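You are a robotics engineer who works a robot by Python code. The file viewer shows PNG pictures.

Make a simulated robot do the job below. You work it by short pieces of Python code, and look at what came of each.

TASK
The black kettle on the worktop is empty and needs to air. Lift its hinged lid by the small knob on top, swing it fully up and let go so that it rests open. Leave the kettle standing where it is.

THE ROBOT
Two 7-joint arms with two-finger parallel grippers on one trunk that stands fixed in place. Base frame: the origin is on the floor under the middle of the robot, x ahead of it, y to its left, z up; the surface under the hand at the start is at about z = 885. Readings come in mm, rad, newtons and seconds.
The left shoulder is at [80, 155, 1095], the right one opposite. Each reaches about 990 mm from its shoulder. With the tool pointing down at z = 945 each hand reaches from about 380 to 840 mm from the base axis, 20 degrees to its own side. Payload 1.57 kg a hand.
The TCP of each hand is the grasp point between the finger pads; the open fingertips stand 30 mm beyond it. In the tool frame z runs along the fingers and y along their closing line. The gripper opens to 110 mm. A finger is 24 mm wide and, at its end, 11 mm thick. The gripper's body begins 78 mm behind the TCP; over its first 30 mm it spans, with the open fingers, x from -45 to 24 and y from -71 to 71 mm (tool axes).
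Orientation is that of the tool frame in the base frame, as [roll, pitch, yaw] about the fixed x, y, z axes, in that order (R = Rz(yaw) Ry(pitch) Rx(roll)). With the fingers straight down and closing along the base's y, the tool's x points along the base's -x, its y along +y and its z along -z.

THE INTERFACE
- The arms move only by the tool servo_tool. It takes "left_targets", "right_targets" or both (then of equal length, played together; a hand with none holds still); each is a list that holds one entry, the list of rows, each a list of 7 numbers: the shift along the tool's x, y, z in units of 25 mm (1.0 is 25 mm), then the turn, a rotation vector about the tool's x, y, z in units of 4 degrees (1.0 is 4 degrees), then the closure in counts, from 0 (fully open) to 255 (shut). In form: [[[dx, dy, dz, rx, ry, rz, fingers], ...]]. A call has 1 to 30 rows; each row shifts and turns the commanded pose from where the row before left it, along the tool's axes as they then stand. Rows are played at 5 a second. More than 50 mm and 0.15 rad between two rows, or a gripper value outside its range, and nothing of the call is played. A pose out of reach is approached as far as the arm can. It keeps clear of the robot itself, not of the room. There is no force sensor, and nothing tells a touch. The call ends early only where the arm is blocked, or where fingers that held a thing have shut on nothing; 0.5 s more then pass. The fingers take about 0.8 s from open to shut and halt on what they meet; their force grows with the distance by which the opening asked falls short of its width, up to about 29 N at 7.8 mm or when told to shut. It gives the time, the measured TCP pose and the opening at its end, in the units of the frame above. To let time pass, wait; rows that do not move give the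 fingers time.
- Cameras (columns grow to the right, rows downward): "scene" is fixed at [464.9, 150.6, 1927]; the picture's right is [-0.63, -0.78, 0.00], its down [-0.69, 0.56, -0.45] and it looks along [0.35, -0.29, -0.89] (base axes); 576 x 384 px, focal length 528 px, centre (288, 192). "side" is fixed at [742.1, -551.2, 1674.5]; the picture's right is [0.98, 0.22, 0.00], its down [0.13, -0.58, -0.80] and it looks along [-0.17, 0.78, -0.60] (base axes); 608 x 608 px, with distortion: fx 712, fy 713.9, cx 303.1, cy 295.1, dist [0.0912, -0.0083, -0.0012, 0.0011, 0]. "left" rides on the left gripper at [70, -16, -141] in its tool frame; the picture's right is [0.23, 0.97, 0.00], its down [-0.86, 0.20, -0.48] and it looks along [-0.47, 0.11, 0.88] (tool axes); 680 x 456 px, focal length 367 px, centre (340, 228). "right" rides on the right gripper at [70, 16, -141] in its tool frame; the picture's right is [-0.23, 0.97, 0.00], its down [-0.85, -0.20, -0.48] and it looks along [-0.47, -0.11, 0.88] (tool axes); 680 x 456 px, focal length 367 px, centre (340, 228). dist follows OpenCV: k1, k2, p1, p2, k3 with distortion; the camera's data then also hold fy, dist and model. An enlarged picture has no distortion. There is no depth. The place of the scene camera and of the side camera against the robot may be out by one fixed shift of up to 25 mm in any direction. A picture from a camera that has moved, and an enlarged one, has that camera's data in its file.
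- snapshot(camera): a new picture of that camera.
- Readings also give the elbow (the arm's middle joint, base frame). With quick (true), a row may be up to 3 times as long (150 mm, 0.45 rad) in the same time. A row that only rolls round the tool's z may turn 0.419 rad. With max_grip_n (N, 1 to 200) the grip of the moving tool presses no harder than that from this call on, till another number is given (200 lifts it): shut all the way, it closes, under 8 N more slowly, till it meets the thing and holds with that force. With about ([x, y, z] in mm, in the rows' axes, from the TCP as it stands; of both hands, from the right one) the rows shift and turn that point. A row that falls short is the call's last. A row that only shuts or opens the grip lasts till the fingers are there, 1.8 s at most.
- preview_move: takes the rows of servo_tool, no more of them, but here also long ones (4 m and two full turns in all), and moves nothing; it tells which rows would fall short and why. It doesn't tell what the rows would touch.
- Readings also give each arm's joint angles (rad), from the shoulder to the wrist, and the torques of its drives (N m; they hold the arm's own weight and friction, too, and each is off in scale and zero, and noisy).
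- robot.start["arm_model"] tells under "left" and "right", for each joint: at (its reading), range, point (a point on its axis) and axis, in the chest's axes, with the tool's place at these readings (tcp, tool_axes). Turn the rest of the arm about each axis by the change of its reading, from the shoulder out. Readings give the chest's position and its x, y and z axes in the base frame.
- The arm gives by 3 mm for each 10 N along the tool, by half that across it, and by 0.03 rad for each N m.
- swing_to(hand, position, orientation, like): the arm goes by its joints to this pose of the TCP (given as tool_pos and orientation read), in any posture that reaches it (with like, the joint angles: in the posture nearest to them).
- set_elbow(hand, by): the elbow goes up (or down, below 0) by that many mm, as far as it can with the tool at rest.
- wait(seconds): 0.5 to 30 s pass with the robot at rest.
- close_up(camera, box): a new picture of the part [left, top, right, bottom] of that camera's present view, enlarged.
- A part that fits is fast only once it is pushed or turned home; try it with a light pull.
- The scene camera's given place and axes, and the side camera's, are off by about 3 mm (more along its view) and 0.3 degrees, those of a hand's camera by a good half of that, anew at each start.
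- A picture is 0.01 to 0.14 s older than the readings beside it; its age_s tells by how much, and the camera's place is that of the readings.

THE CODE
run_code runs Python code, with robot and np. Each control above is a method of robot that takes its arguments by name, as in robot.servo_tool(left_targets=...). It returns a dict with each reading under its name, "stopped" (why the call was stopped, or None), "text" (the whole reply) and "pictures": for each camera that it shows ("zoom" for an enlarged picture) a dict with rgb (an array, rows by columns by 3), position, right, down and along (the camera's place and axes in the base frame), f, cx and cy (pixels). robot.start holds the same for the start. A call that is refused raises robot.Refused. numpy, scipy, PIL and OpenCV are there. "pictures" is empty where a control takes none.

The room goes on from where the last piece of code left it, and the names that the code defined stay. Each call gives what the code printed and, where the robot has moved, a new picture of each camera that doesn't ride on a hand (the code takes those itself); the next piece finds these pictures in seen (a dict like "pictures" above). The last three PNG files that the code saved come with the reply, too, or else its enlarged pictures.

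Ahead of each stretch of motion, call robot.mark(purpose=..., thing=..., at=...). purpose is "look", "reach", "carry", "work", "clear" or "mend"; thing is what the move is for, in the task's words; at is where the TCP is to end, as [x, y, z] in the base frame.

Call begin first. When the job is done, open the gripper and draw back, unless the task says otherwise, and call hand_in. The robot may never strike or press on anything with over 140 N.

Request:
begin()

```text
The code runs in /workdir/runs/start0.
time: 0.0
left_tool_pos: [466.9, 211.7, 1287.6]
left_orientation: [3.141, 0.0, -3.141]
left_gripper_width: 109.9
left_joint angles: [-0.031, -0.003, 0.002, 1.548, -0.161, 1.6, 0.028]
left_joint torques: [-2.1, -9.0, 1.57, -8.01, -0.09, -0.01, 0.07]
left_elbow: [116.8, 216.0, 1481.8]
right_tool_pos: [474.6, -194.4, 1343.2]
right_orientation: [-3.141, -0.001, -3.141]
right_gripper_width: 110.1
right_joint angles: [-0.096, 0.051, 0.003, 1.333, -0.162, 1.77, 0.068]
right_joint torques: [-1.15, -11.02, 1.81, -8.11, -0.06, 0.12, -0.1]
right_elbow: [138.3, -211.0, 1480.3]
chest position: [82.7, 0.0, 1093.9]
chest axes: [[1.0, -0.0002, -0.0024], [0.0002, 1.0, 0.0], [0.0024, 0.0, 1.0]]
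at 0 s; pictures: scene, side
```

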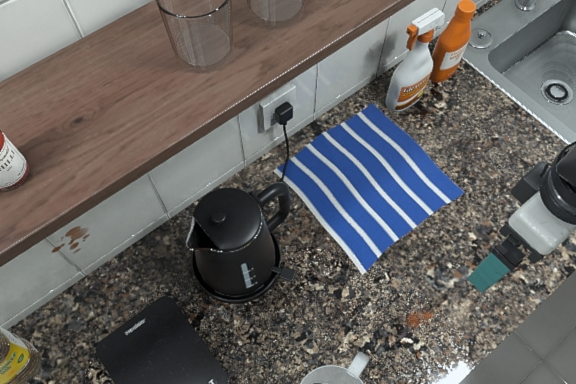

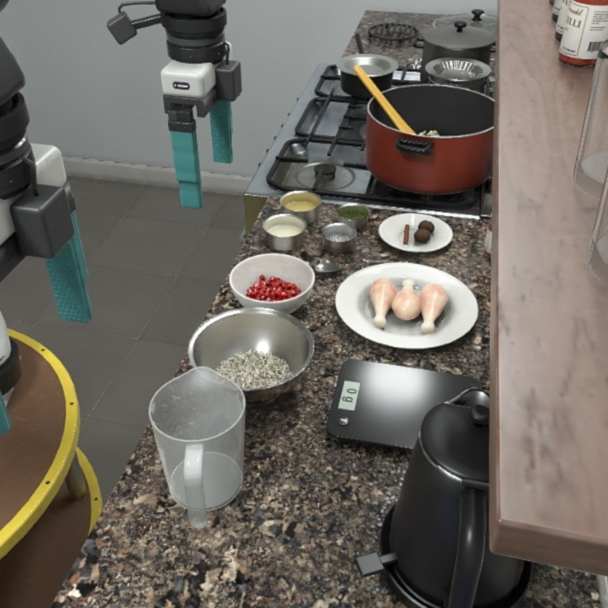

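```python
from PIL import Image
import json
print(robot.start.keys())
print(robot.start['arm_model'])
for k,v in robot.start['pictures'].items():
    print(k,{a:b for a,b in v.items() if a!='rgb'})
z1=robot.close_up(camera='scene',box=[170,165,320,315])
z2=robot.close_up(camera='side',box=[360,370,580,590])
r=robot.snapshot(camera='right')
Image.fromarray(z1['pictures']['zoom']['rgb']).save('a.png')
Image.fromarray(z2['pictures']['zoom']['rgb']).save('b.png')
Image.fromarray(r['pictures']['right']['rgb']).save('c.png')
for z in (z1,z2,r):
  for k,v in z['pictures'].items():
    print(k,v['rgb'].shape,{a:b for a,b in v.items() if a!='rgb'})
```

```text
dict_keys(['stopped', 'text', 'time', 'left_tool_pos', 'left_orientation', 'left_gripper_width', 'left_joint angles', 'left_joint torques', 'left_elbow', 'right_tool_pos', 'right_orientation', 'right_gripper_width', 'right_joint angles', 'right_joint torques', 'right_elbow', 'chest position', 'chest axes', 'pictures', 'arm_model'])
{'left': {'at': [-0.03159, -0.00401, 0.00209, 1.54863, -0.16005, 1.60047, 0.0288], 'range': [[-2.25147, 2.25147], [-1.46608, 2.05949], [-2.56563, 2.56563], [0.03491, 2.56563], [-2.86234, 2.86234], [-2.00713, 2.00713], [-3.00197, 3.00197]], 'point': [[-2.3, 131.1, -147.8], [-2.6, 155.0, 0.3], [-3.4, 173.7, 116.5], [33.4, 216.2, 387.9], [143.5, 219.1, 429.7], [379.7, 212.3, 437.6], [380.0, 212.3, 367.6]], 'axis': [[-0.0024, 0.1593, 0.9872], [0.032, 0.9867, -0.1591], [0.0064, -0.1594, -0.9872], [0.0341, 0.9867, -0.1591], [-0.999, 0.0291, -0.0336], [0.0291, 0.9996, 0.0001], [-0.0039, 0.0, 1.0]], 'slides': [False, False, False, False, False, False, False], 'tcp': [380.7, 212.3, 194.6], 'tool_axes': [[-1.0, 0.0004, -0.0039], [0.0004, 1.0, 0.0], [0.0039, 0.0, -1.0]]}, 'right': {'at': [-0.09634, 0.05061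, 0.00332, 1.33361, -0.16284, 1.76959, 0.06859], 'range': [[-2.25147, 2.25147], [-1.46608, 2.05949], [-2.56563, 2.56563], [0.03491, 2.56563], [-2.86234, 2.86234], [-2.00713, 2.00713], [-3.00197, 3.00197]], 'point': [[-2.3, -131.1, -147.8], [-2.6, -155.0, 0.3], [3.0, -173.2, 116.4], [54.5, -211.5, 386.1], [156.0, -210.8, 445.8], [387.2, -194.9, 493.3], [387.4, -194.9, 423.3]], 'axis': [[0.0024, 0.1593, -0.9872], [-0.0966, 0.9826, 0.1584], [0.0479, -0.1543, 0.9868], [-0.1, 0.9823, 0.1585], [0.9773, 0.067, 0.2011], [-0.0683, 0.9977, -0.0002], [0.0037, 0.0, -1.0]], 'slides': [False, False, False, False, False, False, False], 'tcp': [388.1, -194.9, 250.3], 'tool_axes': [[-1.0, 0.0003, -0.0037], [0.0003, 1.0, 0.0], [0.0037, 0.0, -1.0]]}}
scene {'position': array([ 464.9,  150.6, 1927. ]), 'right': array([-0.6274, -0.7787,  0.    ]), 'down': array([-0.6936,  0.5587, -0.4547]), 'along': array([ 0.3541, -0.2853, -0.8906]), 'f': 527.5, 'cx': 288.0, 'cy': 192.0, 'age_s': 0.015}
right {'position': array([ 405.4, -178.4, 1484.7]), 'right': array([ 2.287e-01,  9.735e-01, -9.000e-04]), 'down': array([ 0.8549, -0.2004,  0.4785]), 'along': array([ 0.4656, -0.1102, -0.8781]), 'f': 367.4, 'cx': 340.0, 'cy': 228.0, 'age_s': 0.03}
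left {'position': array([ 396.9,  196.9, 1428.1]), 'right': array([-2.272e-01,  9.739e-01,  5.000e-04]), 'down': array([0.8561, 0.1995, 0.4767]), 'along': array([ 0.464 ,  0.1088, -0.8791]), 'f': 367.4, 'cx': 340.0, 'cy': 228.0, 'age_s': 0.031}
side {'position': array([ 742.1, -551.2, 1674.5]), 'right': array([0.9762, 0.2168, 0.    ]), 'down': array([ 0.1293, -0.5822, -0.8027]), 'along': array([-0.174 ,  0.7836, -0.5964]), 'f': 712.0, 'cx': 303.1, 'cy': 295.1, 'fy': 713.9, 'dist': array([ 0.0912, -0.0083, -0.0012,  0.0011,  0.    ]), 'model': 'radial', 'age_s': 0.025}
zoom (384, 576, 3) {'position': array([ 464.9,  150.6, 1927. ]), 'right': array([-0.6274, -0.7787,  0.    ]), 'down': array([-0.6936,  0.5587, -0.4547]), 'along': array([ 0.3541, -0.2853, -0.8906]), 'f': 1350.4, 'cx': 398.1, 'cy': 69.1, 'age_s': 0.015}
zoom (608, 608, 3) {'position': array([ 742.1, -551.2, 1674.5]), 'right': array([0.9762, 0.2168, 0.    ]), 'down': array([ 0.1293, -0.5822, -0.8027]), 'along': array([-0.174 ,  0.7836, -0.5964]), 'f': 1996.4, 'cx': -156.8, 'cy': -206.0, 'age_s': 0.025}
right (456, 680, 3) {'position': array([ 405.4, -178.4, 1484.7]), 'right': array([ 2.287e-01,  9.735e-01, -9.000e-04]), 'down': array([ 0.8549, -0.2004,  0.4785]), 'along': array([ 0.4656, -0.1102, -0.8781]), 'f': 367.4, 'cx': 340.0, 'cy': 228.0, 'age_s': 0.03}
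at 0 s; pictures: a.png, b.png, c.png
```

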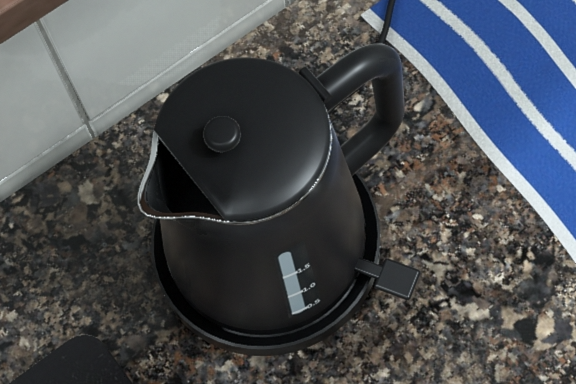

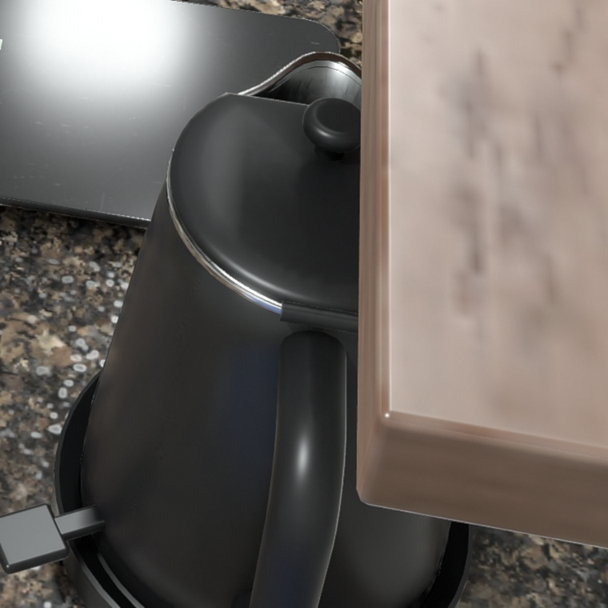

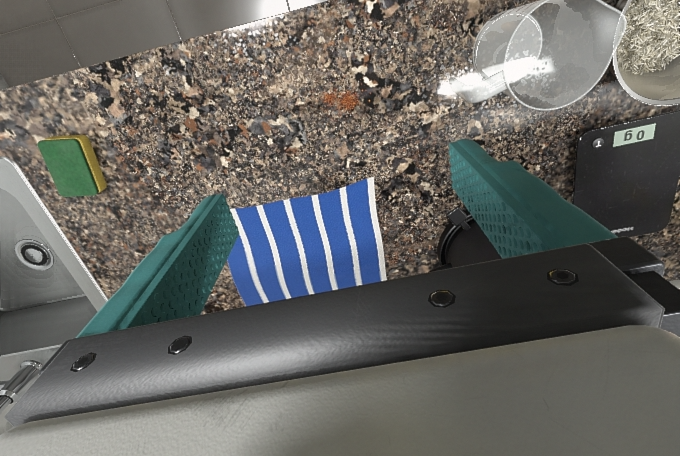

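```python
import cv2
def cam(z,name='zoom'): return z['pictures'][name]
def ray(c,u,v):
    fy=c.get('fy',c['f'])
    if c.get('dist') is not None:
        K=np.array([[c['f'],0,c['cx']],[0,fy,c['cy']],[0,0,1]])
        x,y=cv2.undistortPoints(np.array([[[u,v]]],float),K,np.array(c['dist']))[0,0]
    else:
        x=(u-c['cx'])/c['f'];y=(v-c['cy'])/fy
    d=c['along']+x*c['right']+y*c['down']
    return np.array(c['position'],float),d/np.linalg.norm(d)
def tri(*rs):
    A=np.zeros((3,3));b=np.zeros(3)
    for o,d in rs:
        M=np.eye(3)-np.outer(d,d);A+=M;b+=M@o
    p=np.linalg.solve(A,b)
    return p,[round(float(np.linalg.norm(np.cross(p-o,d))),1) for o,d in rs]
def onz(r,z):
    o,d=r;return o+d*(z-o[2])/d[2]
def proj(c,p):
    q=np.array(p,float)-c['position'];x=q@c['right']/(q@c['along']);y=q@c['down']/(q@c['along'])
    if c.get('dist') is not None:
        k1,k2,p1,p2,k3=c['dist'];r2=x*x+y*y;s=1+k1*r2+k2*r2*r2
        x,y=x*s+2*p1*x*y+p2*(r2+2*x*x),y*s+p1*(r2+2*y*y)+2*p2*x*y
    return np.array([c['cx']+c['f']*x,c['cy']+c.get('fy',c['f'])*y])
np.set_printoptions(precision=1,suppress=True)
c1=cam(z1);c2=cam(z2)
print('knob top',tri(ray(c1,222,131),ray(c2,335,118)))
print('hinge end',tri(ray(c1,330,101),ray(c2,283,309)))
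print('switch',tri(ray(c1,398,277),ray(c2,28,536)))
print('lid corner',tri(ray(c1,226,218),ray(c2,226,95)))
z3=robot.close_up(camera='scene',box=[180,180,276,260])
z4=robot.close_up(camera='side',box=[405,385,515,495])
l=robot.snapshot(camera='left')
Image.fromarray(cam(z3)['rgb']).resize((1152,768),Image.LANCZOS).save('a.png')
Image.fromarray(cam(z4)['rgb']).save('b.png')
Image.fromarray(cam(l,'left')['rgb']).save('c.png')
```

```text
knob top (array([ 813.3,   10.9, 1127.8]), [5.7, 5.7])
hinge end (array([ 799. ,  -63.4, 1101.6]), [4.0, 4.0])
switch (array([717.3, -58.3, 927. ]), [5.3, 5.3])
lid corner (array([ 773.1,   40.3, 1102. ]), [5.3, 5.3])
at 0 s; pictures: a.png, b.png, c.png
```

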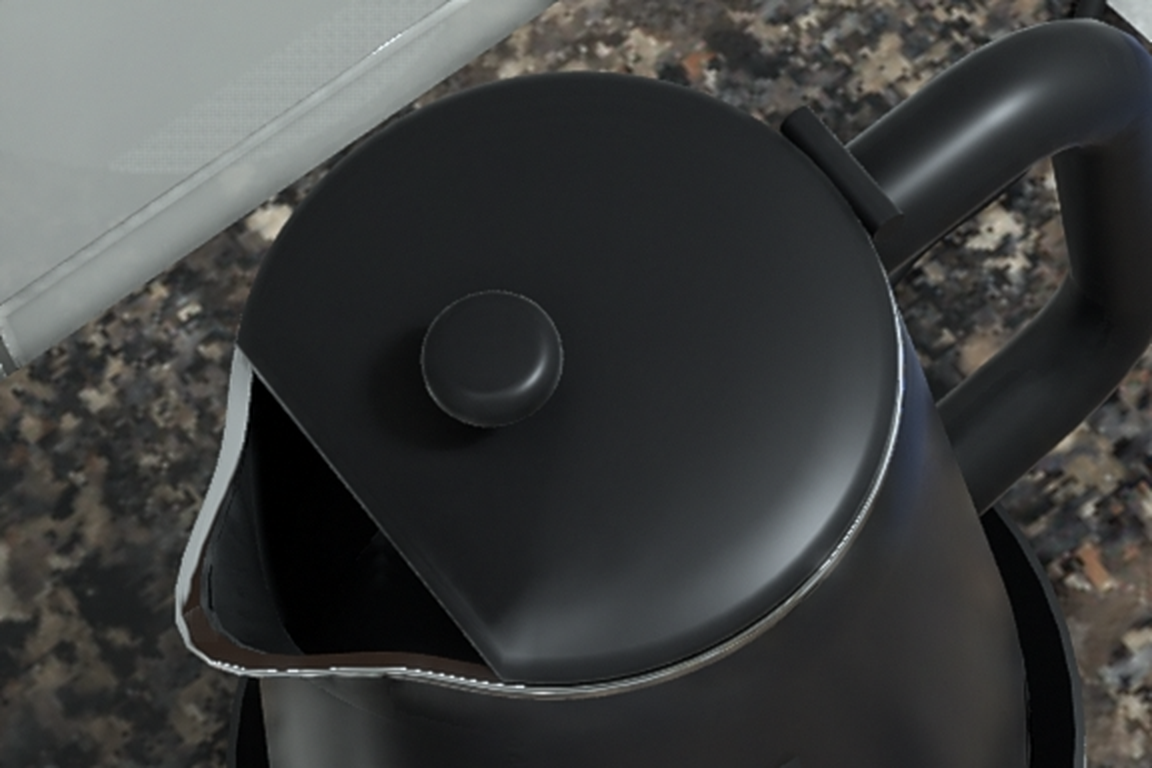

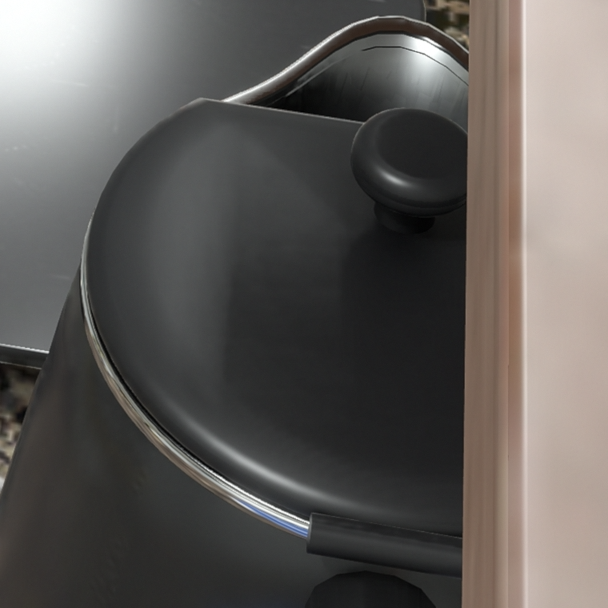

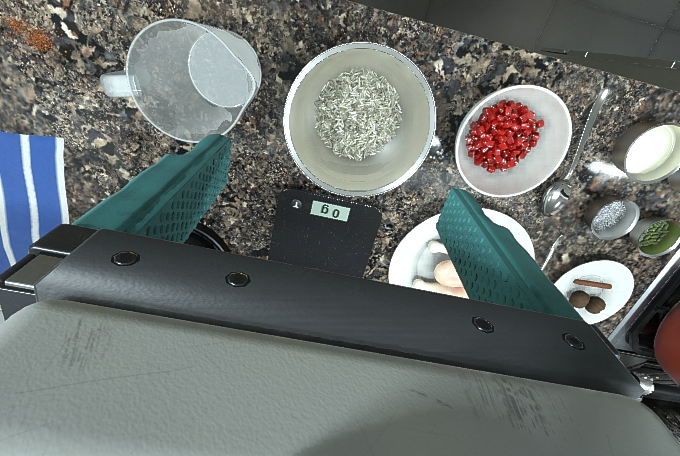

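```python
c3=cam(z3);c4=cam(z4)
P0=robot.start['pictures']
def zoom(camname,u,v,h):
    W,H={'scene':(576,384),'side':(608,608),'left':(680,456),'right':(680,456)}[camname]
    w=h*W/H
    l=int(max(0,min(W-w,u-w/2)));t=int(max(0,min(H-h,v-h/2)))
    return cam(robot.close_up(camera=camname,box=[l,t,int(l+w),int(t+h)]))
def save(c,n,gamma=1.0):
    a=c['rgb'].astype(float)/255
    Image.fromarray((255*a**gamma).astype(np.uint8)).save(n)
s1=zoom('side',205,160,120); s2=zoom('side',60,340,220); s3=zoom('scene',500,262,80)
save(s1,'a.png');save(s2,'b.png');save(s3,'c.png')
```

```text
at 0 s; pictures: a.png, b.png, c.png
```

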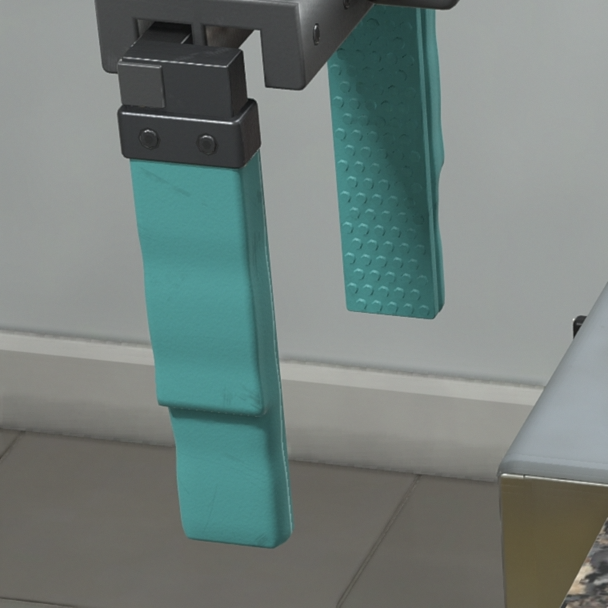

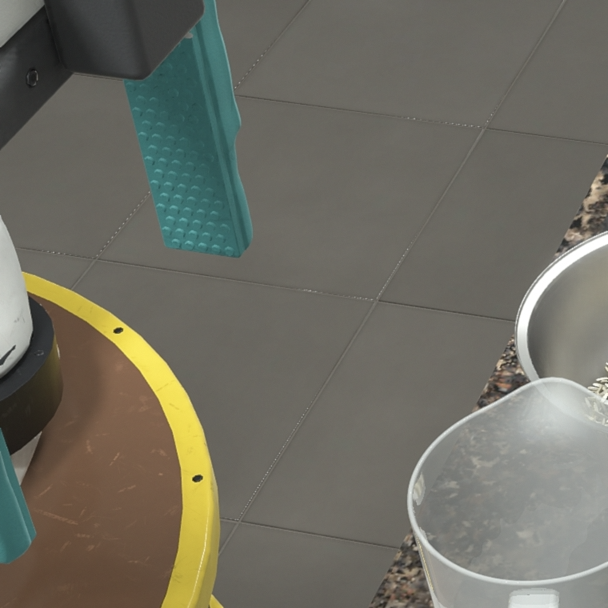

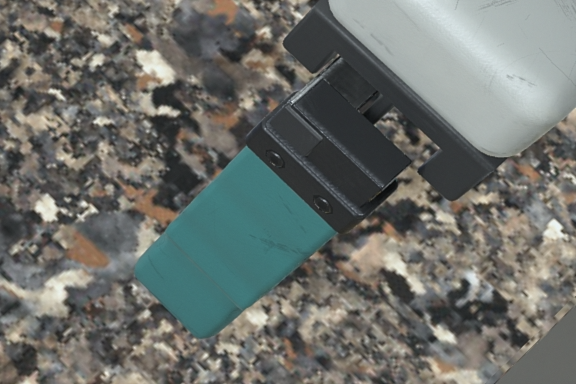

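```python
def off(c,uv,p):
    o,d=ray(c,*uv);p=np.array(p);q=o+d*((p-o)@d);return p-q,d*100
print(off(s1,(391,315),[466.9,266.7,1257.6]))
print(off(s1,(232,543),[466.9,145.7,1257.6]))
print(off(s2,(203,252),[474.6,-139.4,1313.2]))
print(off(s3,(166,306),[474.6,-128.4,1313.2]))
t1=zoom('right',400,200,120); t2=zoom('scene',340,270,110); t3=zoom('right',620,170,120)
save(t1,'a.png',.7);save(t2,'b.png',.7);save(t3,'c.png',.7)
```

```text
(array([13.5,  6.2,  2.7]), array([-30.1,  84.7, -43.8]))
(array([13.2,  6.9,  2.3]), array([-33.6,  80.5, -48.9]))
(array([11.4,  9.5,  1.7]), array([-45.8,  66. , -59.6]))
(array([ 4.1, 10.3, -4.8]), array([  0.8, -42.9, -90.3]))
at 0 s; pictures: a.png, b.png, c.png
```

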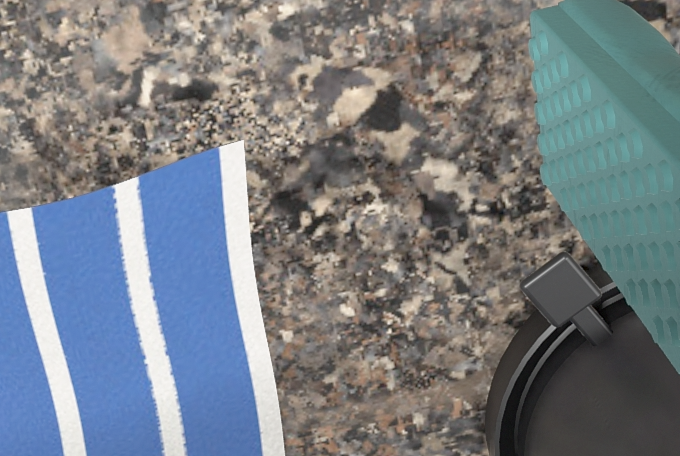

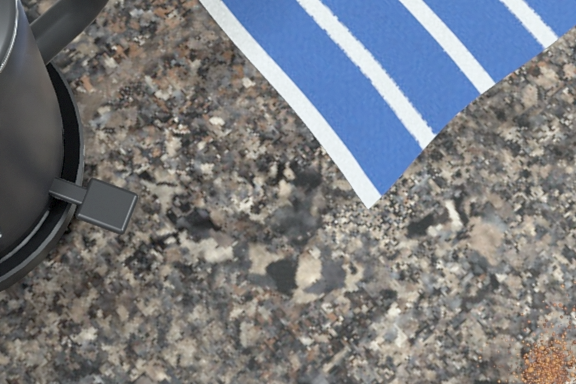

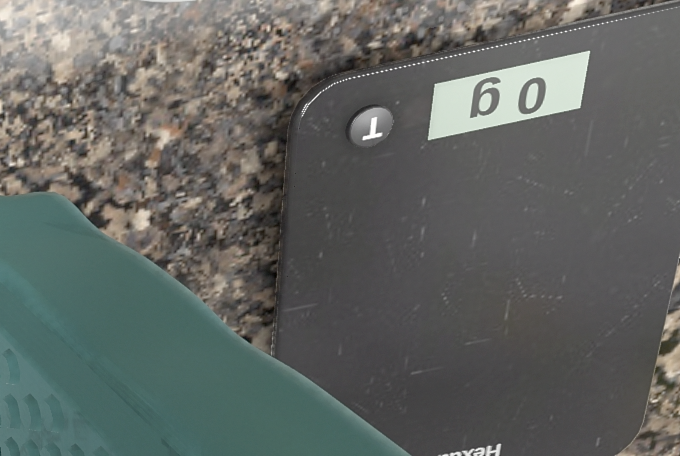

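```python
t4=zoom('side',365,400,110); t5=zoom('left',320,220,80); t6=zoom('side',375,555,105)
save(t4,'a.png',.7);save(t5,'b.png',.7);save(t6,'c.png',.7)
```

```text
at 0 s; pictures: a.png, b.png, c.png
```

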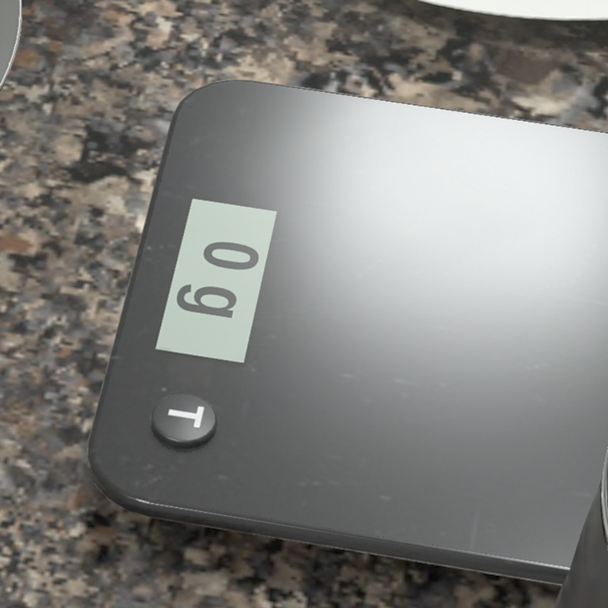

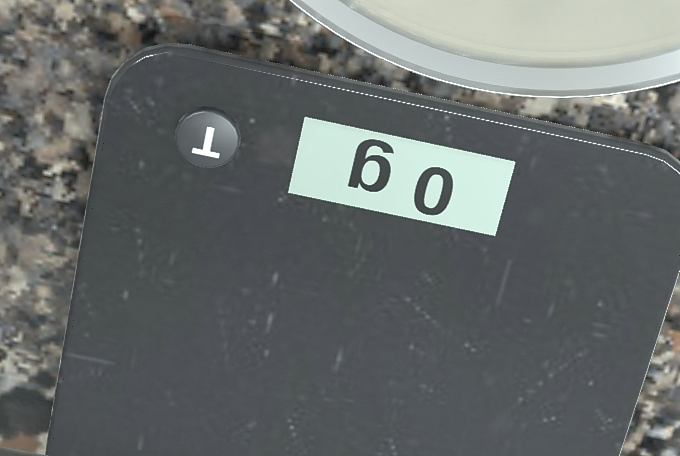

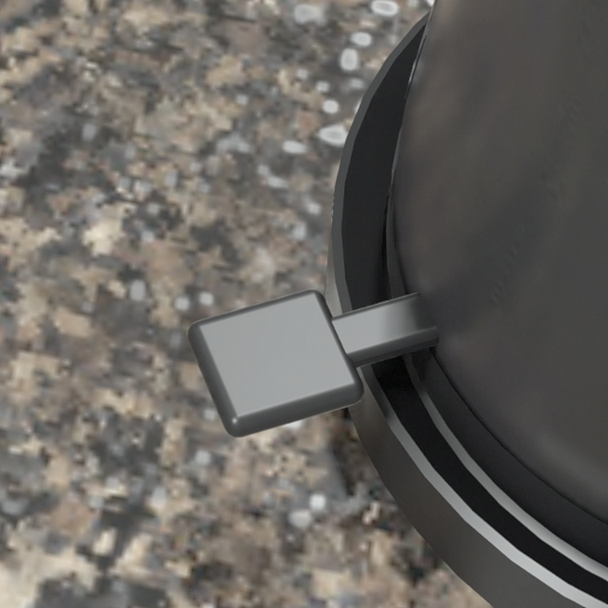

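```python
from scipy.optimize import least_squares
from scipy.spatial.transform import Rotation as Rot
obs={
'f1':[('side',s1,391,315)],'f2':[('side',s1,232,543)],'f3':[('side',s2,203,252)],'f4':[('scene',s3,166,306)],
'towel':[('right',t1,244,140),('scene',t2,368,208)],
'switch':[('right',t1,561,289),('scene',t2,107,204),('side',t6,273,358)],
'd1':[('right',t3,434,84),('side',t4,156,349),('left',t5,304,117)],
'd2':[('right',t3,428,140),('side',t4,244,362),('left',t5,288,192)],
'd3':[('right',t3,590,51),('side',t4,191,199),('left',t5,516,161)],
'd4':[('right',t3,581,108),('side',t4,277,211),('left',t5,495,236)],
'knob':[('scene',c3,246,178),('side',c4,413,159)],
'hingeA':[('scene',c3,443,111),('side',c4,309,533)],
'lidcorner':[('scene',c3,251,340),('side',c4,203,100)],
}
known={'f1':[466.9,266.7,1257.6],'f2':[466.9,145.7,1257.6],'f3':[474.6,-139.4,1313.2],'f4':[474.6,-128.4,1313.2]}
names=['scene','side','left','right']
def adj(c,dp,dr):
    # dp, dr in the camera's axes
    M=np.array([c['right'],c['down'],c['along']]).T
    M2=M@Rot.from_rotvec(dr).as_matrix()
    c2=dict(c);c2['position']=np.array(c['position'])+M@dp;c2['right'],c2['down'],c2['along']=M2.T
    return c2
def bundle():
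    pts=[k for k in obs]
    x0=np.zeros(27+3*len(pts))
    for i,k in enumerate(pts):
        x0[27+3*i:30+3*i]=known[k] if k in known else tri(*[ray(c,u,v) for n,c,u,v in obs[k]])[0]
    def fix(x,n,c):
        j=names.index(n);c2=adj(c,x[6*j:6*j+3],x[6*j+3:6*j+6]/1000)
        if j<2:c2['position']=c2['position']+x[24:27]
        return c2
    def res(x):
        r=[]
        for j in range(4):
            s=1 if j<2 else .55
            r+=list(x[6*j:6*j+3]/np.array([3,3,5])/s)+list(x[6*j+3:6*j+6]/5/s)
        r+=list(x[24:27]/14)
        for i,k in enumerate(pts):
            p=x[27+3*i:30+3*i]
            if k in known:r+=list((p-known[k])/1.5)
            if k=='towel':r.append((p[2]-887)/4)
            for n,c,u,v in obs[k]:
                o,d=ray(fix(x,n,c),u,v);r+=list(np.cross(p-o,d)/0.6)
        return np.array(r)
    s=least_squares(res,x0)
    cov=np.linalg.inv(s.jac.T@s.jac);sd=np.sqrt(np.diag(cov))
    print(s.cost,s.x[:24].reshape(4,6),s.x[24:27])
    P={}
    for i,k in enumerate(pts):
        P[k]=s.x[27+3*i:30+3*i];print(k,P[k],sd[27+3*i:30+3*i])
    return (lambda n,c:fix(s.x,n,c)),P
F,P=bundle()
C3=F('scene',c3);C4=F('side',c4)
zh=P['hingeA'][2]
for n,uv in {'hingeB':(397,59),'cornerB':(119,172),'spout':(98,326)}.items(): print(n,onz(ray(C3,*uv),zh))
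print('knob dia',np.linalg.norm(onz(ray(C3,210.5,179),P['knob'][2])-onz(ray(C3,281.5,179),P['knob'][2])))
u1=zoom('side',520,530,150)
save(u1,'a.png');Image.fromarray(P0['scene']['rgb']).resize((1152,768),Image.LANCZOS).save('b.png');save(c4,'c.png',.5)
```

```text
8.883034482726265 [[ 0.3  1.3  2.5 -3.6  5.4  0.6]
 [ 1.2 -1.  -2.3  1.4  2.7 -0. ]
 [-0.2  2.3  0.2 -3.7 -0.4 -0.2]
 [ 0.5 -1.6  0.4  2.3  0.3 -2.8]] [ 8.  10.2 -2.6]
f1 [ 466.7  266.7 1257.7] [1.1 1.4 1.2]
f2 [ 466.7  145.7 1257.8] [1.  1.3 1.1]
f3 [ 474.8 -139.7 1312.7] [1.2 1.3 1.3]
f4 [ 474.  -129.1 1313.5] [1.3 1.4 1.5]
towel [ 635.  -172.6  885.9] [1.7 1.5 3.1]
switch [722.9 -47.5 922.8] [1.9 1.4 3.1]
d1 [641.3 210.5 902. ] [1.6 1.9 3. ]
d2 [665.2 210.7 902.2] [1.6 1.9 3. ]
d3 [640.9 270.5 902.5] [1.6 2.2 3.1]
d4 [665.1 270.5 902.7] [1.7 2.2 3.1]
knob [ 819.8   21.  1122.2] [2.1 1.7 2.1]
hingeA [ 806.6  -53.7 1099.1] [2.1 1.5 2.1]
lidcorner [ 779.9   51.5 1099.2] [1.9 1.7 2.1]
hingeB [ 834.1  -53.4 1099.1]
cornerB [ 860.3   50.8 1099.1]
spout [ 816.6   89.4 1099.1]
knob dia 24.49663382810671
at 0 s; pictures: a.png, b.png, c.png
```

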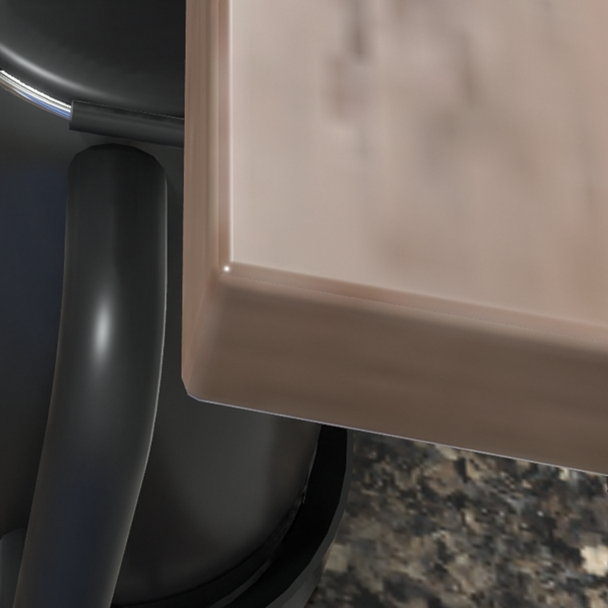

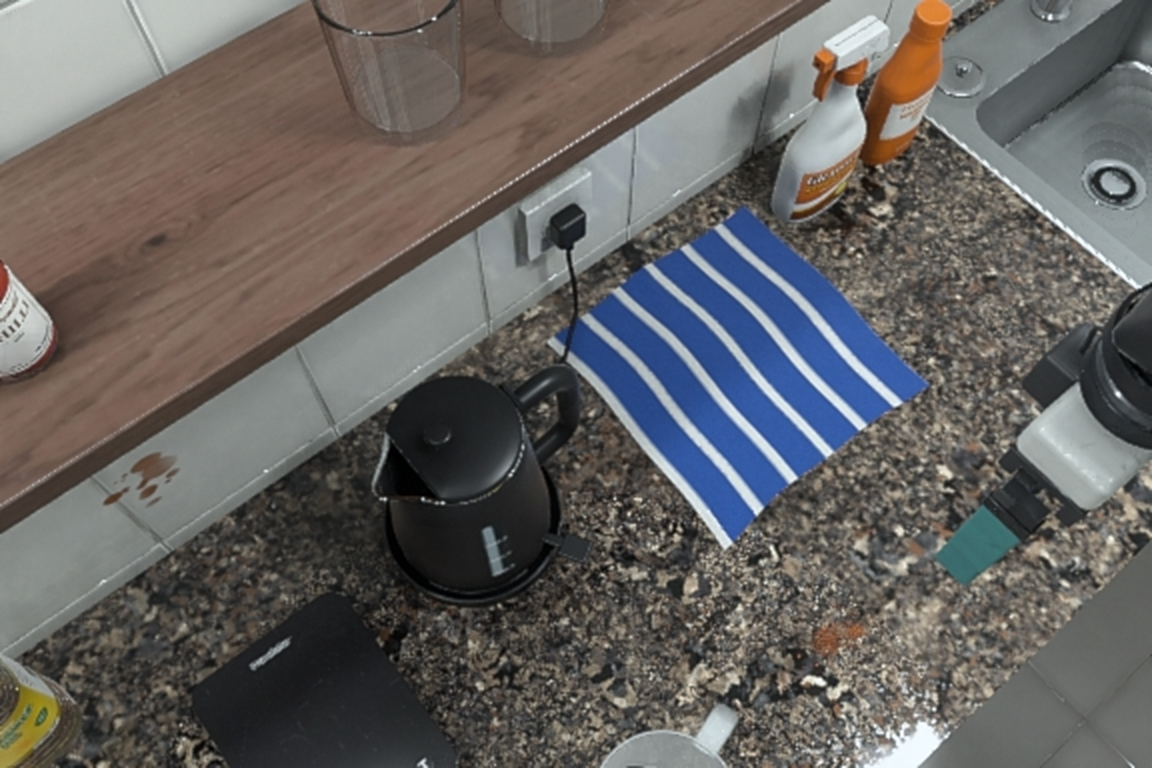

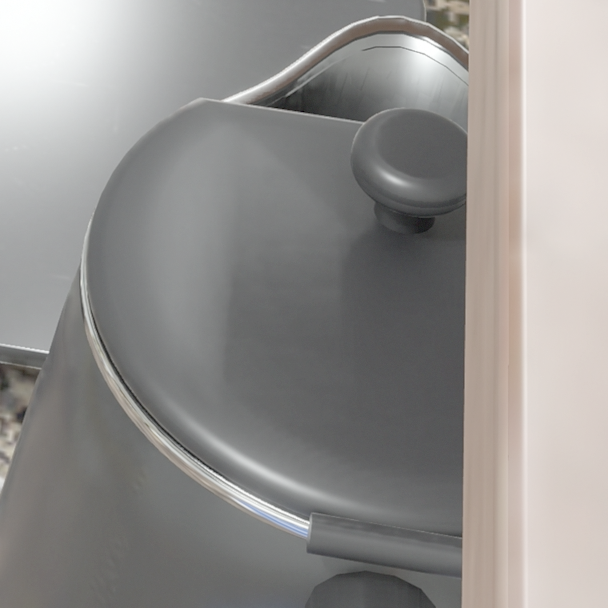

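```python
SC=F('scene',P0['scene']);SD=F('side',P0['side']);U1=F('side',u1)
def xz(r1,r2):
    (o1,d1),(o2,d2)=r1,r2
    t=np.linalg.solve(np.array([d1[[0,2]],-d2[[0,2]]]).T,(o2-o1)[[0,2]])
    return o1+t[0]*d1,o2+t[1]*d2
print('shelf top',xz(ray(SC,250,94),ray(U1,222,270)))
print('shelf bot',xz(ray(SC,238,115),ray(U1,183,392)))
print('wall',onz(ray(SC,168,217),885),onz(ray(SC,314,119),885))
print('jug handle',tri(ray(SC,361,356),ray(SD,194,470)))
print('jug rim',[onz(ray(SD,*uv),1040) for uv in [(150,410),(245,405),(200,368)]])
# lid outline on the plane
pts=np.array([onz(ray(C3,u/2,v/2),1099) for u,v in [(240,340),(290,215),(400,118),(580,72),(700,92),(780,140),(880,260),(897,370),(860,505),(760,620),(640,673),(505,681)]])
A=np.c_[2*pts[:,:2],np.ones(len(pts))];s=np.linalg.lstsq(A,(pts[:,:2]**2).sum(1),rcond=None)[0];print('lid centre',s[:2],np.sqrt(s[2]+s[0]**2+s[1]**2))
def ony(r,y):
    o,d=r;return o+d*(y-o[1])/d[1]
print('knob top centre',ony(ray(C4,416,146),21),'stem base centre',ony(ray(C4,404,212),21),'stem width',ony(ray(C4,374,208),21),ony(ray(C4,435,216),21))
print('hinge',ony(ray(C4,311,513),-53.7),ony(ray(C4,307,552),-53.7))
```

```text
shelf top (array([ 789.9,  -43.1, 1430.8]), array([ 789.9, -351.4, 1430.8]))
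shelf bot (array([ 789.7,  -23.4, 1406.9]), array([ 789.7, -348.9, 1406.9]))
wall [992.3  65.2 885. ] [ 989.1 -343.4  885. ]
jug handle (array([ 511.7,  -33.5, 1015.7]), [0.6, 0.6])
jug rim [array([ 436.5,   23.5, 1040. ]), array([ 547.5,   56.2, 1040. ]), array([ 471.2,  108.3, 1040. ])]
lid centre [819.8   8.4] 59.17023669933053
knob top centre [ 819.6   21.  1125.6] stem base centre [ 820.    21.  1107.7] stem width [ 814.3   21.  1107.5] [ 825.8   21.  1107.9]
hinge [ 805.8  -53.7 1104.3] [ 806.5  -53.7 1093.6]
at 0 s; pictures: none, as the robot has not moved
```

```python
def Rof(rpy): return Rot.from_euler('xyz',rpy).as_matrix()
def frame(pitch,yaw):
    p,y=np.radians([pitch,yaw])
    z=np.array([np.cos(p)*np.cos(y),np.cos(p)*np.sin(y),-np.sin(p)]);yy=np.array([-np.sin(y),np.cos(y),0])
    return np.array([np.cross(yy,z),yy,z]).T
def cnt(w): return float(np.clip(255*(1-w/110),0,255))
def rows_of(p,R,poses):
    out=[]
    for q,Q,g in poses:
        out.append([float(a) for a in list(R.T@(q-p)/25)+list(np.degrees(Rot.from_matrix(R.T@Q).as_rotvec())/4)+[g]])
        p,R=q,Q
    return out
def ease(n):
    t=np.arange(1,n+1)/n;return 0.5-0.5*np.cos(np.pi*t)
def line(p,R,q,Q,g0,g1,n):
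    rv=Rot.from_matrix(R.T@Q).as_rotvec()
    return [(p+(q-p)*s,R@Rot.from_rotvec(rv*s).as_matrix(),g0+(g1-g0)*s) for s in ease(n)]
def arcpose(p,R,H,ax,deg):
    M=Rot.from_rotvec(np.array(ax)*np.radians(deg)).as_matrix();return H+M@(p-H),M@R
cp=np.array(robot.start['right_tool_pos'],float);cR=Rof(robot.start['right_orientation'])
K=np.array([819.8,21,1121.]);H=np.array([820,-53.6,1099.])
RG=frame(18,10)
pg=K-RG@np.array([4.5,0,19.])
pre=pg-70*RG[:,2]
print(pg,pre)
path=line(cp,cR,pre,RG,0,cnt(52),18)
full=path+[(pg,RG,cnt(52))]+[(*arcpose(pg,RG,H,[1,0,0],a),cnt(52)) for a in range(12,121,12)]
print(robot.preview_move(right_targets=[rows_of(cp,cR,full)])['text'])
```

```text
[ 803.4   18.1 1131.2] [ 737.8    6.5 1152.8]
right hand would fall short: row 27, 28, 29 (row 27: joint 2, 5 at its end (1 is at the shoulder); short by 4.0 mm and 0.052 rad; another posture of the arm reaches the last pose)
at 0 s; pictures: scene, side
```

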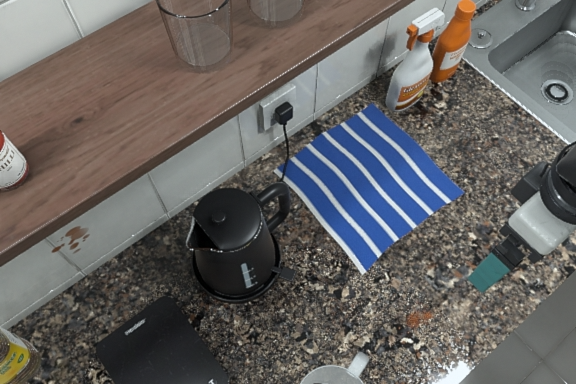

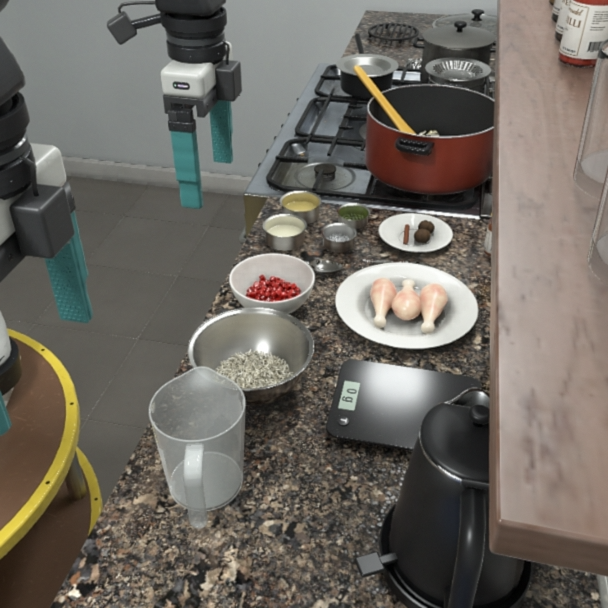

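```python
AM=robot.start['arm_model'];CP=np.array(robot.start['chest position']);CA=np.array(robot.start['chest axes']).T
def fk(q,hand='right'):
    m=AM[hand];M=np.eye(3);t=np.zeros(3);pts=[]
    for i in range(7):
        p=np.array(m['point'][i]);a=np.array(m['axis'][i]);a=a/np.linalg.norm(a)
        pts.append(CP+CA@(M@p+t))
        Ri=Rot.from_rotvec(a*(q[i]-m['at'][i])).as_matrix()
        t=t+M@(p-Ri@p);M=M@Ri
    return CP+CA@(M@np.array(m['tcp'])+t),CA@M@np.array(m['tool_axes']).T,np.array(pts)
def err(q,p,R,hand):
    a,B,_=fk(q,hand);return np.r_[(p-a)/300,Rot.from_matrix(R@B.T).as_rotvec()]
def ik(q,p,R,hand='right'):
    q=np.array(q,float)
    for it in range(100):
        e=err(q,p,R,hand)
        if np.linalg.norm(e)<1e-5:break
        J=np.array([(e-err(q+1e-5*np.eye(7)[i],p,R,hand))/1e-5 for i in range(7)]).T
        d=J.T@np.linalg.solve(J@J.T+1e-4*np.eye(6),e);q+=d*min(1,.2/np.abs(d).max())
    return q
q0=np.array(robot.start['right_joint angles'])
print(fk(q0)[0])
np.set_printoptions(precision=2,suppress=True)
for pit,yaw in [(18,10),(10,10),(10,0),(5,10),(0,10),(5,20),(0,20)]:
    R_=frame(pit,yaw);g=K-R_@np.array([4.5,0,19.]);pr=g-70*R_[:,2]
    q=ik([-.3,0,0,2.2,0,-.5,0],pr,R_);print(pit,yaw,'pre',q,fk(q)[2][3],fk(q)[2][5])
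    for a in range(0,121,10):
        q=ik(q,*arcpose(g,R_,H,[1,0,0],a))
        if a%30==0:print('   ',a,q,fk(q)[2][3].round(),fk(q)[2][5].round())
    full=line(cp,cR,pr,R_,0,cnt(52),18)+[(g,R_,cnt(52))]+[(*arcpose(g,R_,H,[1,0,0],a),cnt(52)) for a in range(12,121,12)]
    print(robot.preview_move(right_targets=[rows_of(cp,cR,full)])['text'])
```

```text
[ 471.4 -195.  1343.3]
18 10 pre [-0.36  0.41 -0.06  2.    0.35 -0.52 -0.39] [ 259.35 -144.89 1444.99] [ 510.22  -33.61 1227.87]
    0 [-0.34  0.57 -0.06  1.79  0.33 -0.46 -0.38] [ 312. -127. 1411.] [ 576.  -22. 1206.]
    30 [ 0.08  0.55  0.35  1.83 -0.02 -0.55  0.2 ] [ 317. -211. 1404.] [ 576.  -80. 1208.]
    60 [ 0.4   0.64  0.64  1.87 -0.27 -0.71  0.7 ] [ 327. -281. 1374.] [ 576. -131. 1180.]
    90 [ 0.6   0.8   0.83  1.89 -0.4  -0.91  1.06] [ 344. -340. 1322.] [ 576. -161. 1131.]
    120 [ 0.7   1.02  0.96  1.89 -0.45 -1.11  1.35] [ 365. -381. 1246.] [ 576. -162. 1073.]
right hand would fall short: row 27, 28, 29 (row 27: joint 2, 5 at its end (1 is at the shoulder); short by 4.0 mm and 0.052 rad; another posture of the arm reaches the last pose)
10 10 pre [-0.32  0.46 -0.02  2.08  0.22 -0.78 -0.28] [ 279.41 -142.87 1433.93] [ 498.58  -35.66 1183.08]
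    0 [-0.31  0.61 -0.03  1.84  0.21 -0.69 -0.28] [ 325. -128. 1402.] [ 566.  -24. 1171.]
    30 [-0.06  0.58  0.2   1.87  0.01 -0.77  0.24] [ 326. -183. 1401.] [ 566.  -64. 1176.]
    60 [ 0.16  0.61  0.38  1.9  -0.12 -0.91  0.73] [ 333. -229. 1388.] [ 566. -101. 1161.]
    90 [ 0.33  0.69  0.52  1.92 -0.17 -1.08  1.15] [ 347. -269. 1361.] [ 566. -125. 1129.]
    120 [ 0.45  0.82  0.66  1.93 -0.17 -1.23  1.52] [ 367. -305. 1318.] [ 566. -131. 1089.]
right hand would fall short: row 22, 23, 24, 25, 26, 27, 28, 29 (row 22: joint 5 at its end (1 is at the shoulder); short by 8.0 mm and 0.105 rad; another posture of the arm reaches the last pose)
10 0 pre [-0.44  0.51 -0.01  2.03  0.6  -0.87 -0.49] [ 283.94 -113.47 1428.88] [ 493.62   20.97 1183.07]
    0 [-0.39  0.64 -0.03  1.81  0.57 -0.77 -0.5 ] [ 326. -103. 1397.] [ 563.   21. 1171.]
    30 [-0.17  0.56  0.16  1.84  0.39 -0.72  0.02] [ 317. -159. 1409.] [ 563.  -25. 1199.]
    60 [ 0.1   0.55  0.38  1.88  0.16 -0.74  0.59] [ 314. -215. 1405.] [ 563.  -79. 1200.]
    90 [ 0.35  0.61  0.58  1.92 -0.03 -0.84  1.12] [ 322. -270. 1383.] [ 563. -125. 1174.]
    120 [ 0.54  0.75  0.74  1.94 -0.16 -0.98  1.54] [ 340. -323. 1338.] [ 563. -153. 1128.]
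right hand would fall short: row 26, 27, 28, 29 (row 26: joint 5, 7 at its end (1 is at the shoulder); short by 5.0 mm and 0.052 rad; another posture of the arm reaches the last pose)
5 10 pre [-0.32  0.51 -0.02  2.11  0.17 -0.94 -0.23] [ 295.42 -137.76 1423.78] [ 494.47  -36.38 1154.42]
    0 [-0.3   0.64 -0.03  1.87  0.16 -0.83 -0.23] [ 335. -125. 1394.] [ 563.  -24. 1148.]
    30 [-0.11  0.61  0.15  1.89  0.05 -0.91  0.24] [ 335. -169. 1395.] [ 563.  -53. 1156.]
    60 [ 0.06  0.62  0.3   1.91 -0.01 -1.02  0.71] [ 339. -208. 1386.] [ 563.  -82. 1149.]
    90 [ 0.22  0.68  0.44  1.93 -0.03 -1.14  1.14] [ 350. -243. 1368.] [ 563. -103. 1128.]
    120 [ 0.35  0.77  0.58  1.93 -0.01 -1.25  1.53] [ 366. -277. 1337.] [ 563. -111. 1100.]
right hand would fall short: row 19, 20, 21, 22, 23, 24, 25, 26, 27, 28, 29 (row 19: joint 5 at its end (1 is at the shoulder); short by 61.0 mm and 0.0 rad; another posture of the arm reaches the last pose)
0 10 pre [-0.31  0.57 -0.03  2.12  0.13 -1.1  -0.2 ] [ 313.58 -131.27 1410.76] [ 492.84  -36.67 1125.5 ]
    0 [-0.3   0.68 -0.03  1.88  0.12 -0.96 -0.2 ] [ 346. -121. 1383.] [ 562.  -25. 1125.]
    30 [-0.15  0.65  0.12  1.89  0.09 -1.04  0.23] [ 345. -157. 1386.] [ 562.  -42. 1137.]
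    60 [ 0.    0.65  0.26  1.91  0.09 -1.12  0.67] [ 347. -192. 1382.] [ 562.  -62. 1137.]
    90 [ 0.14  0.68  0.4   1.92  0.1  -1.2   1.1 ] [ 353. -224. 1369.] [ 562.  -80. 1128.]
    120 [ 0.28  0.74  0.54  1.93  0.14 -1.25  1.51] [ 364. -257. 1347.] [ 562.  -91. 1111.]
right hand would fall short: row 16, 17, 18, 19, 20, 21, 22, 23, 24, 25, 26, 27, 28, 29 (row 16: joint 5 at its end (1 is at the shoulder); short by 10.0 mm and 0.035 rad; another posture of the arm reaches the last pose)
5 20 pre [-0.23  0.5  -0.08  2.1  -0.22 -0.9   0.  ] [ 296.41 -160.35 1423.54] [ 509.38  -91.99 1154.42]
    0 [-0.24  0.63 -0.07  1.86 -0.21 -0.8   0.02] [ 336. -143. 1393.] [ 575.  -68. 1148.]
    30 [-0.06  0.65  0.1   1.88 -0.26 -0.99  0.43] [ 346. -181. 1384.] [ 575.  -91. 1134.]
    60 [ 0.08  0.7   0.24  1.89 -0.23 -1.19  0.81] [ 360. -211. 1366.] [ 575. -104. 1111.]
    90 [ 0.19  0.77  0.39  1.89 -0.14 -1.36  1.16] [ 377. -238. 1340.] [ 575. -103. 1085.]
    120 [ 0.29  0.88  0.55  1.88 -0.03 -1.48  1.5 ] [ 394. -263. 1306.] [ 575.  -89. 1062.]
every row is in reach
0 20 pre [-0.22  0.56 -0.08  2.11 -0.22 -1.06 -0.01] [ 315.14 -156.7  1410.49] [ 507.82  -92.56 1125.5 ]
    0 [-0.23  0.67 -0.07  1.87 -0.21 -0.94  0.01] [ 348. -141. 1383.] [ 574.  -69. 1125.]
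    30 [-0.09  0.69  0.09  1.88 -0.2  -1.12  0.39] [ 357. -172. 1374.] [ 574.  -80. 1114.]
    60 [ 0.04  0.73  0.23  1.88 -0.13 -1.28  0.77] [ 369. -199. 1359.] [ 574.  -84. 1099.]
    90 [ 0.15  0.79  0.39  1.88 -0.02 -1.41  1.12] [ 382. -225. 1338.] [ 574.  -80. 1084.]
    120 [ 0.25  0.86  0.56  1.87  0.1  -1.49  1.47] [ 394. -251. 1312.] [ 574.  -69. 1073.]
every row is in reach
at 0 s; pictures: scene, side
```

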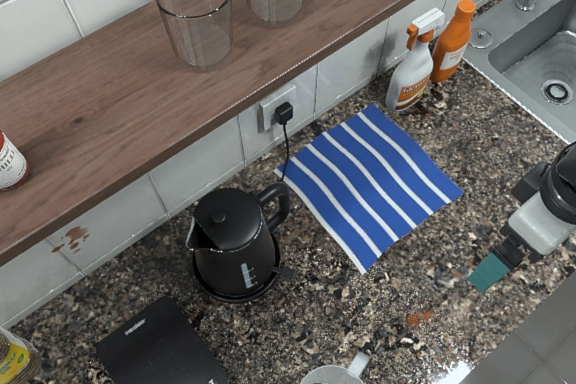

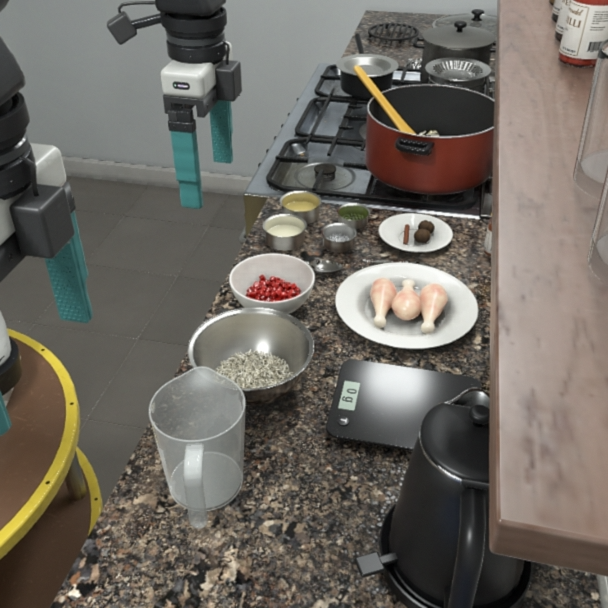

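```python
RG=frame(15,12);pg=K-RG@np.array([4.5,0,19.]);pre=pg-65*RG[:,2]
qp=ik([-.15,.4,.15,2.05,0,-.6,-.1],pre,RG);print(qp,pre)
for s in np.linspace(0,1,7):
    a,B,pts=fk(q0+(qp-q0)*s);print(a.round(),'tip',(a+30*B[:,2]).round(),'cam',(a+B@[70,16,-141]).round(),'wrist',pts[5].round())
path=[(*fk(q0+(qp-q0)*s)[:2],cnt(52)*s) for s in ease(20)]
d0=cp-fk(q0)[0]
path=[(a+d0*(1-s),B,g) for (a,B,g),s in zip(path,ease(20))]
rows=np.array(rows_of(cp,cR,path));print(np.linalg.norm(rows[:,:3],axis=1).max()*25,np.radians(np.linalg.norm(rows[:,3:6],axis=1).max()*4))
full=path+[(pg,RG,cnt(52))]+[(*arcpose(pg,RG,H,[1,0,0],a),cnt(52)) for a in range(15,121,15)]
print(robot.preview_move(right_targets=[rows_of(cp,cR,full)])['text'])
```

```text
[-0.27  0.43  0.03  2.02  0.22 -0.6  -0.32] [ 741.57    4.37 1147.09]
[ 471. -195. 1343.] tip [ 471. -195. 1313.] cam [ 401. -179. 1484.] wrist [ 471. -195. 1586.]
[ 559. -147. 1288.] tip [ 565. -144. 1259.] cam [ 459. -151. 1411.] wrist [ 507. -168. 1525.]
[ 630.  -95. 1243.] tip [ 642.  -89. 1216.] cam [ 507. -116. 1340.] wrist [ 531. -140. 1460.]
[ 684.  -49. 1207.] tip [ 701.  -41. 1184.] cam [ 544.  -81. 1274.] wrist [ 543. -112. 1395.]
[ 721.  -15. 1180.] tip [ 743.   -6. 1162.] cam [ 570.  -49. 1214.] wrist [ 543.  -86. 1330.]
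[ 740.    3. 1160.] tip [ 766.   11. 1147.] cam [ 584.  -25. 1161.] wrist [ 532.  -63. 1268.]
[ 742.    4. 1147.] tip [ 770.   10. 1139.] cam [ 587.  -12. 1116.] wrist [ 512.  -44. 1210.]
40.04194286894907 0.1068073501283625
every row is in reach
at 0 s; pictures: scene, side
```

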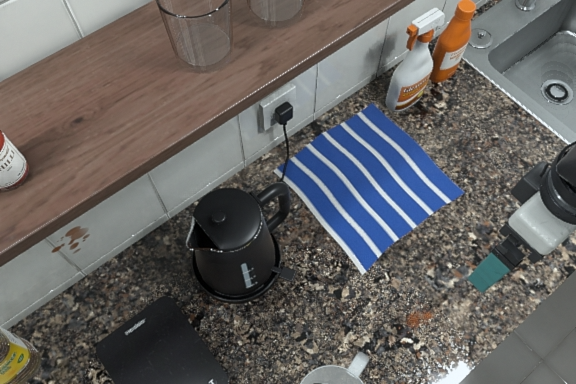

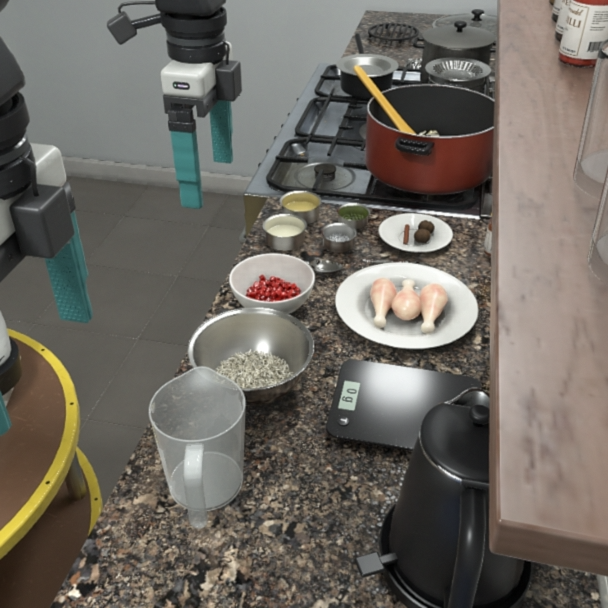

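```python
robot.mark(purpose='reach',thing='knob of the kettle lid',at=[float(a) for a in pg])
r=robot.swing_to(hand='right',position=[float(a) for a in pre],orientation=[float(a) for a in Rot.from_matrix(RG).as_euler('xyz')],like=[float(a) for a in qp])
print(r['text'])
cp,cR=pre.copy(),RG.copy()
h1=cam(robot.snapshot(camera='right'),'right');save(h1,'a.png',.8)
uv=proj(h1,(K+H)/2);print(uv,proj(F('right',h1),K),proj(F('right',h1),H))
h2=zoom('right',uv[0],uv[1],140);save(h2,'b.png',.6)
```

```text
time: 4.1
left_tool_pos: [466.8, 212.1, 1287.3]
left_orientation: [3.141, -0.001, -3.141]
left_gripper_width: 109.9
left_joint angles: [-0.031, -0.005, 0.002, 1.55, -0.161, 1.6, 0.03]
left_joint torques: [-2.45, -9.17, 1.58, -7.9, -0.07, 0.03, 0.09]
left_elbow: [116.8, 216.0, 1481.8]
right_tool_pos: [742.8, 3.7, 1147.2]
right_orientation: [-3.128, 1.306, -2.919]
right_gripper_width: 110.1
right_joint angles: [-0.286, 0.422, 0.003, 2.028, 0.216, -0.595, -0.312]
right_joint torques: [-2.05, -18.26, 1.95, -7.8, -0.23, -1.01, -0.03]
right_elbow: [271.8, -155.6, 1442.2]
chest position: [83.1, 0.4, 1093.9]
chest axes: [[1.0, 0.0, -0.0028], [0.0, 1.0, -0.0004], [0.0028, 0.0004, 1.0]]
[277.83 147.07] [340.07 154.78] [210.44 145.52]
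at 4 s; pictures: scene, side, a.png, b.png
```

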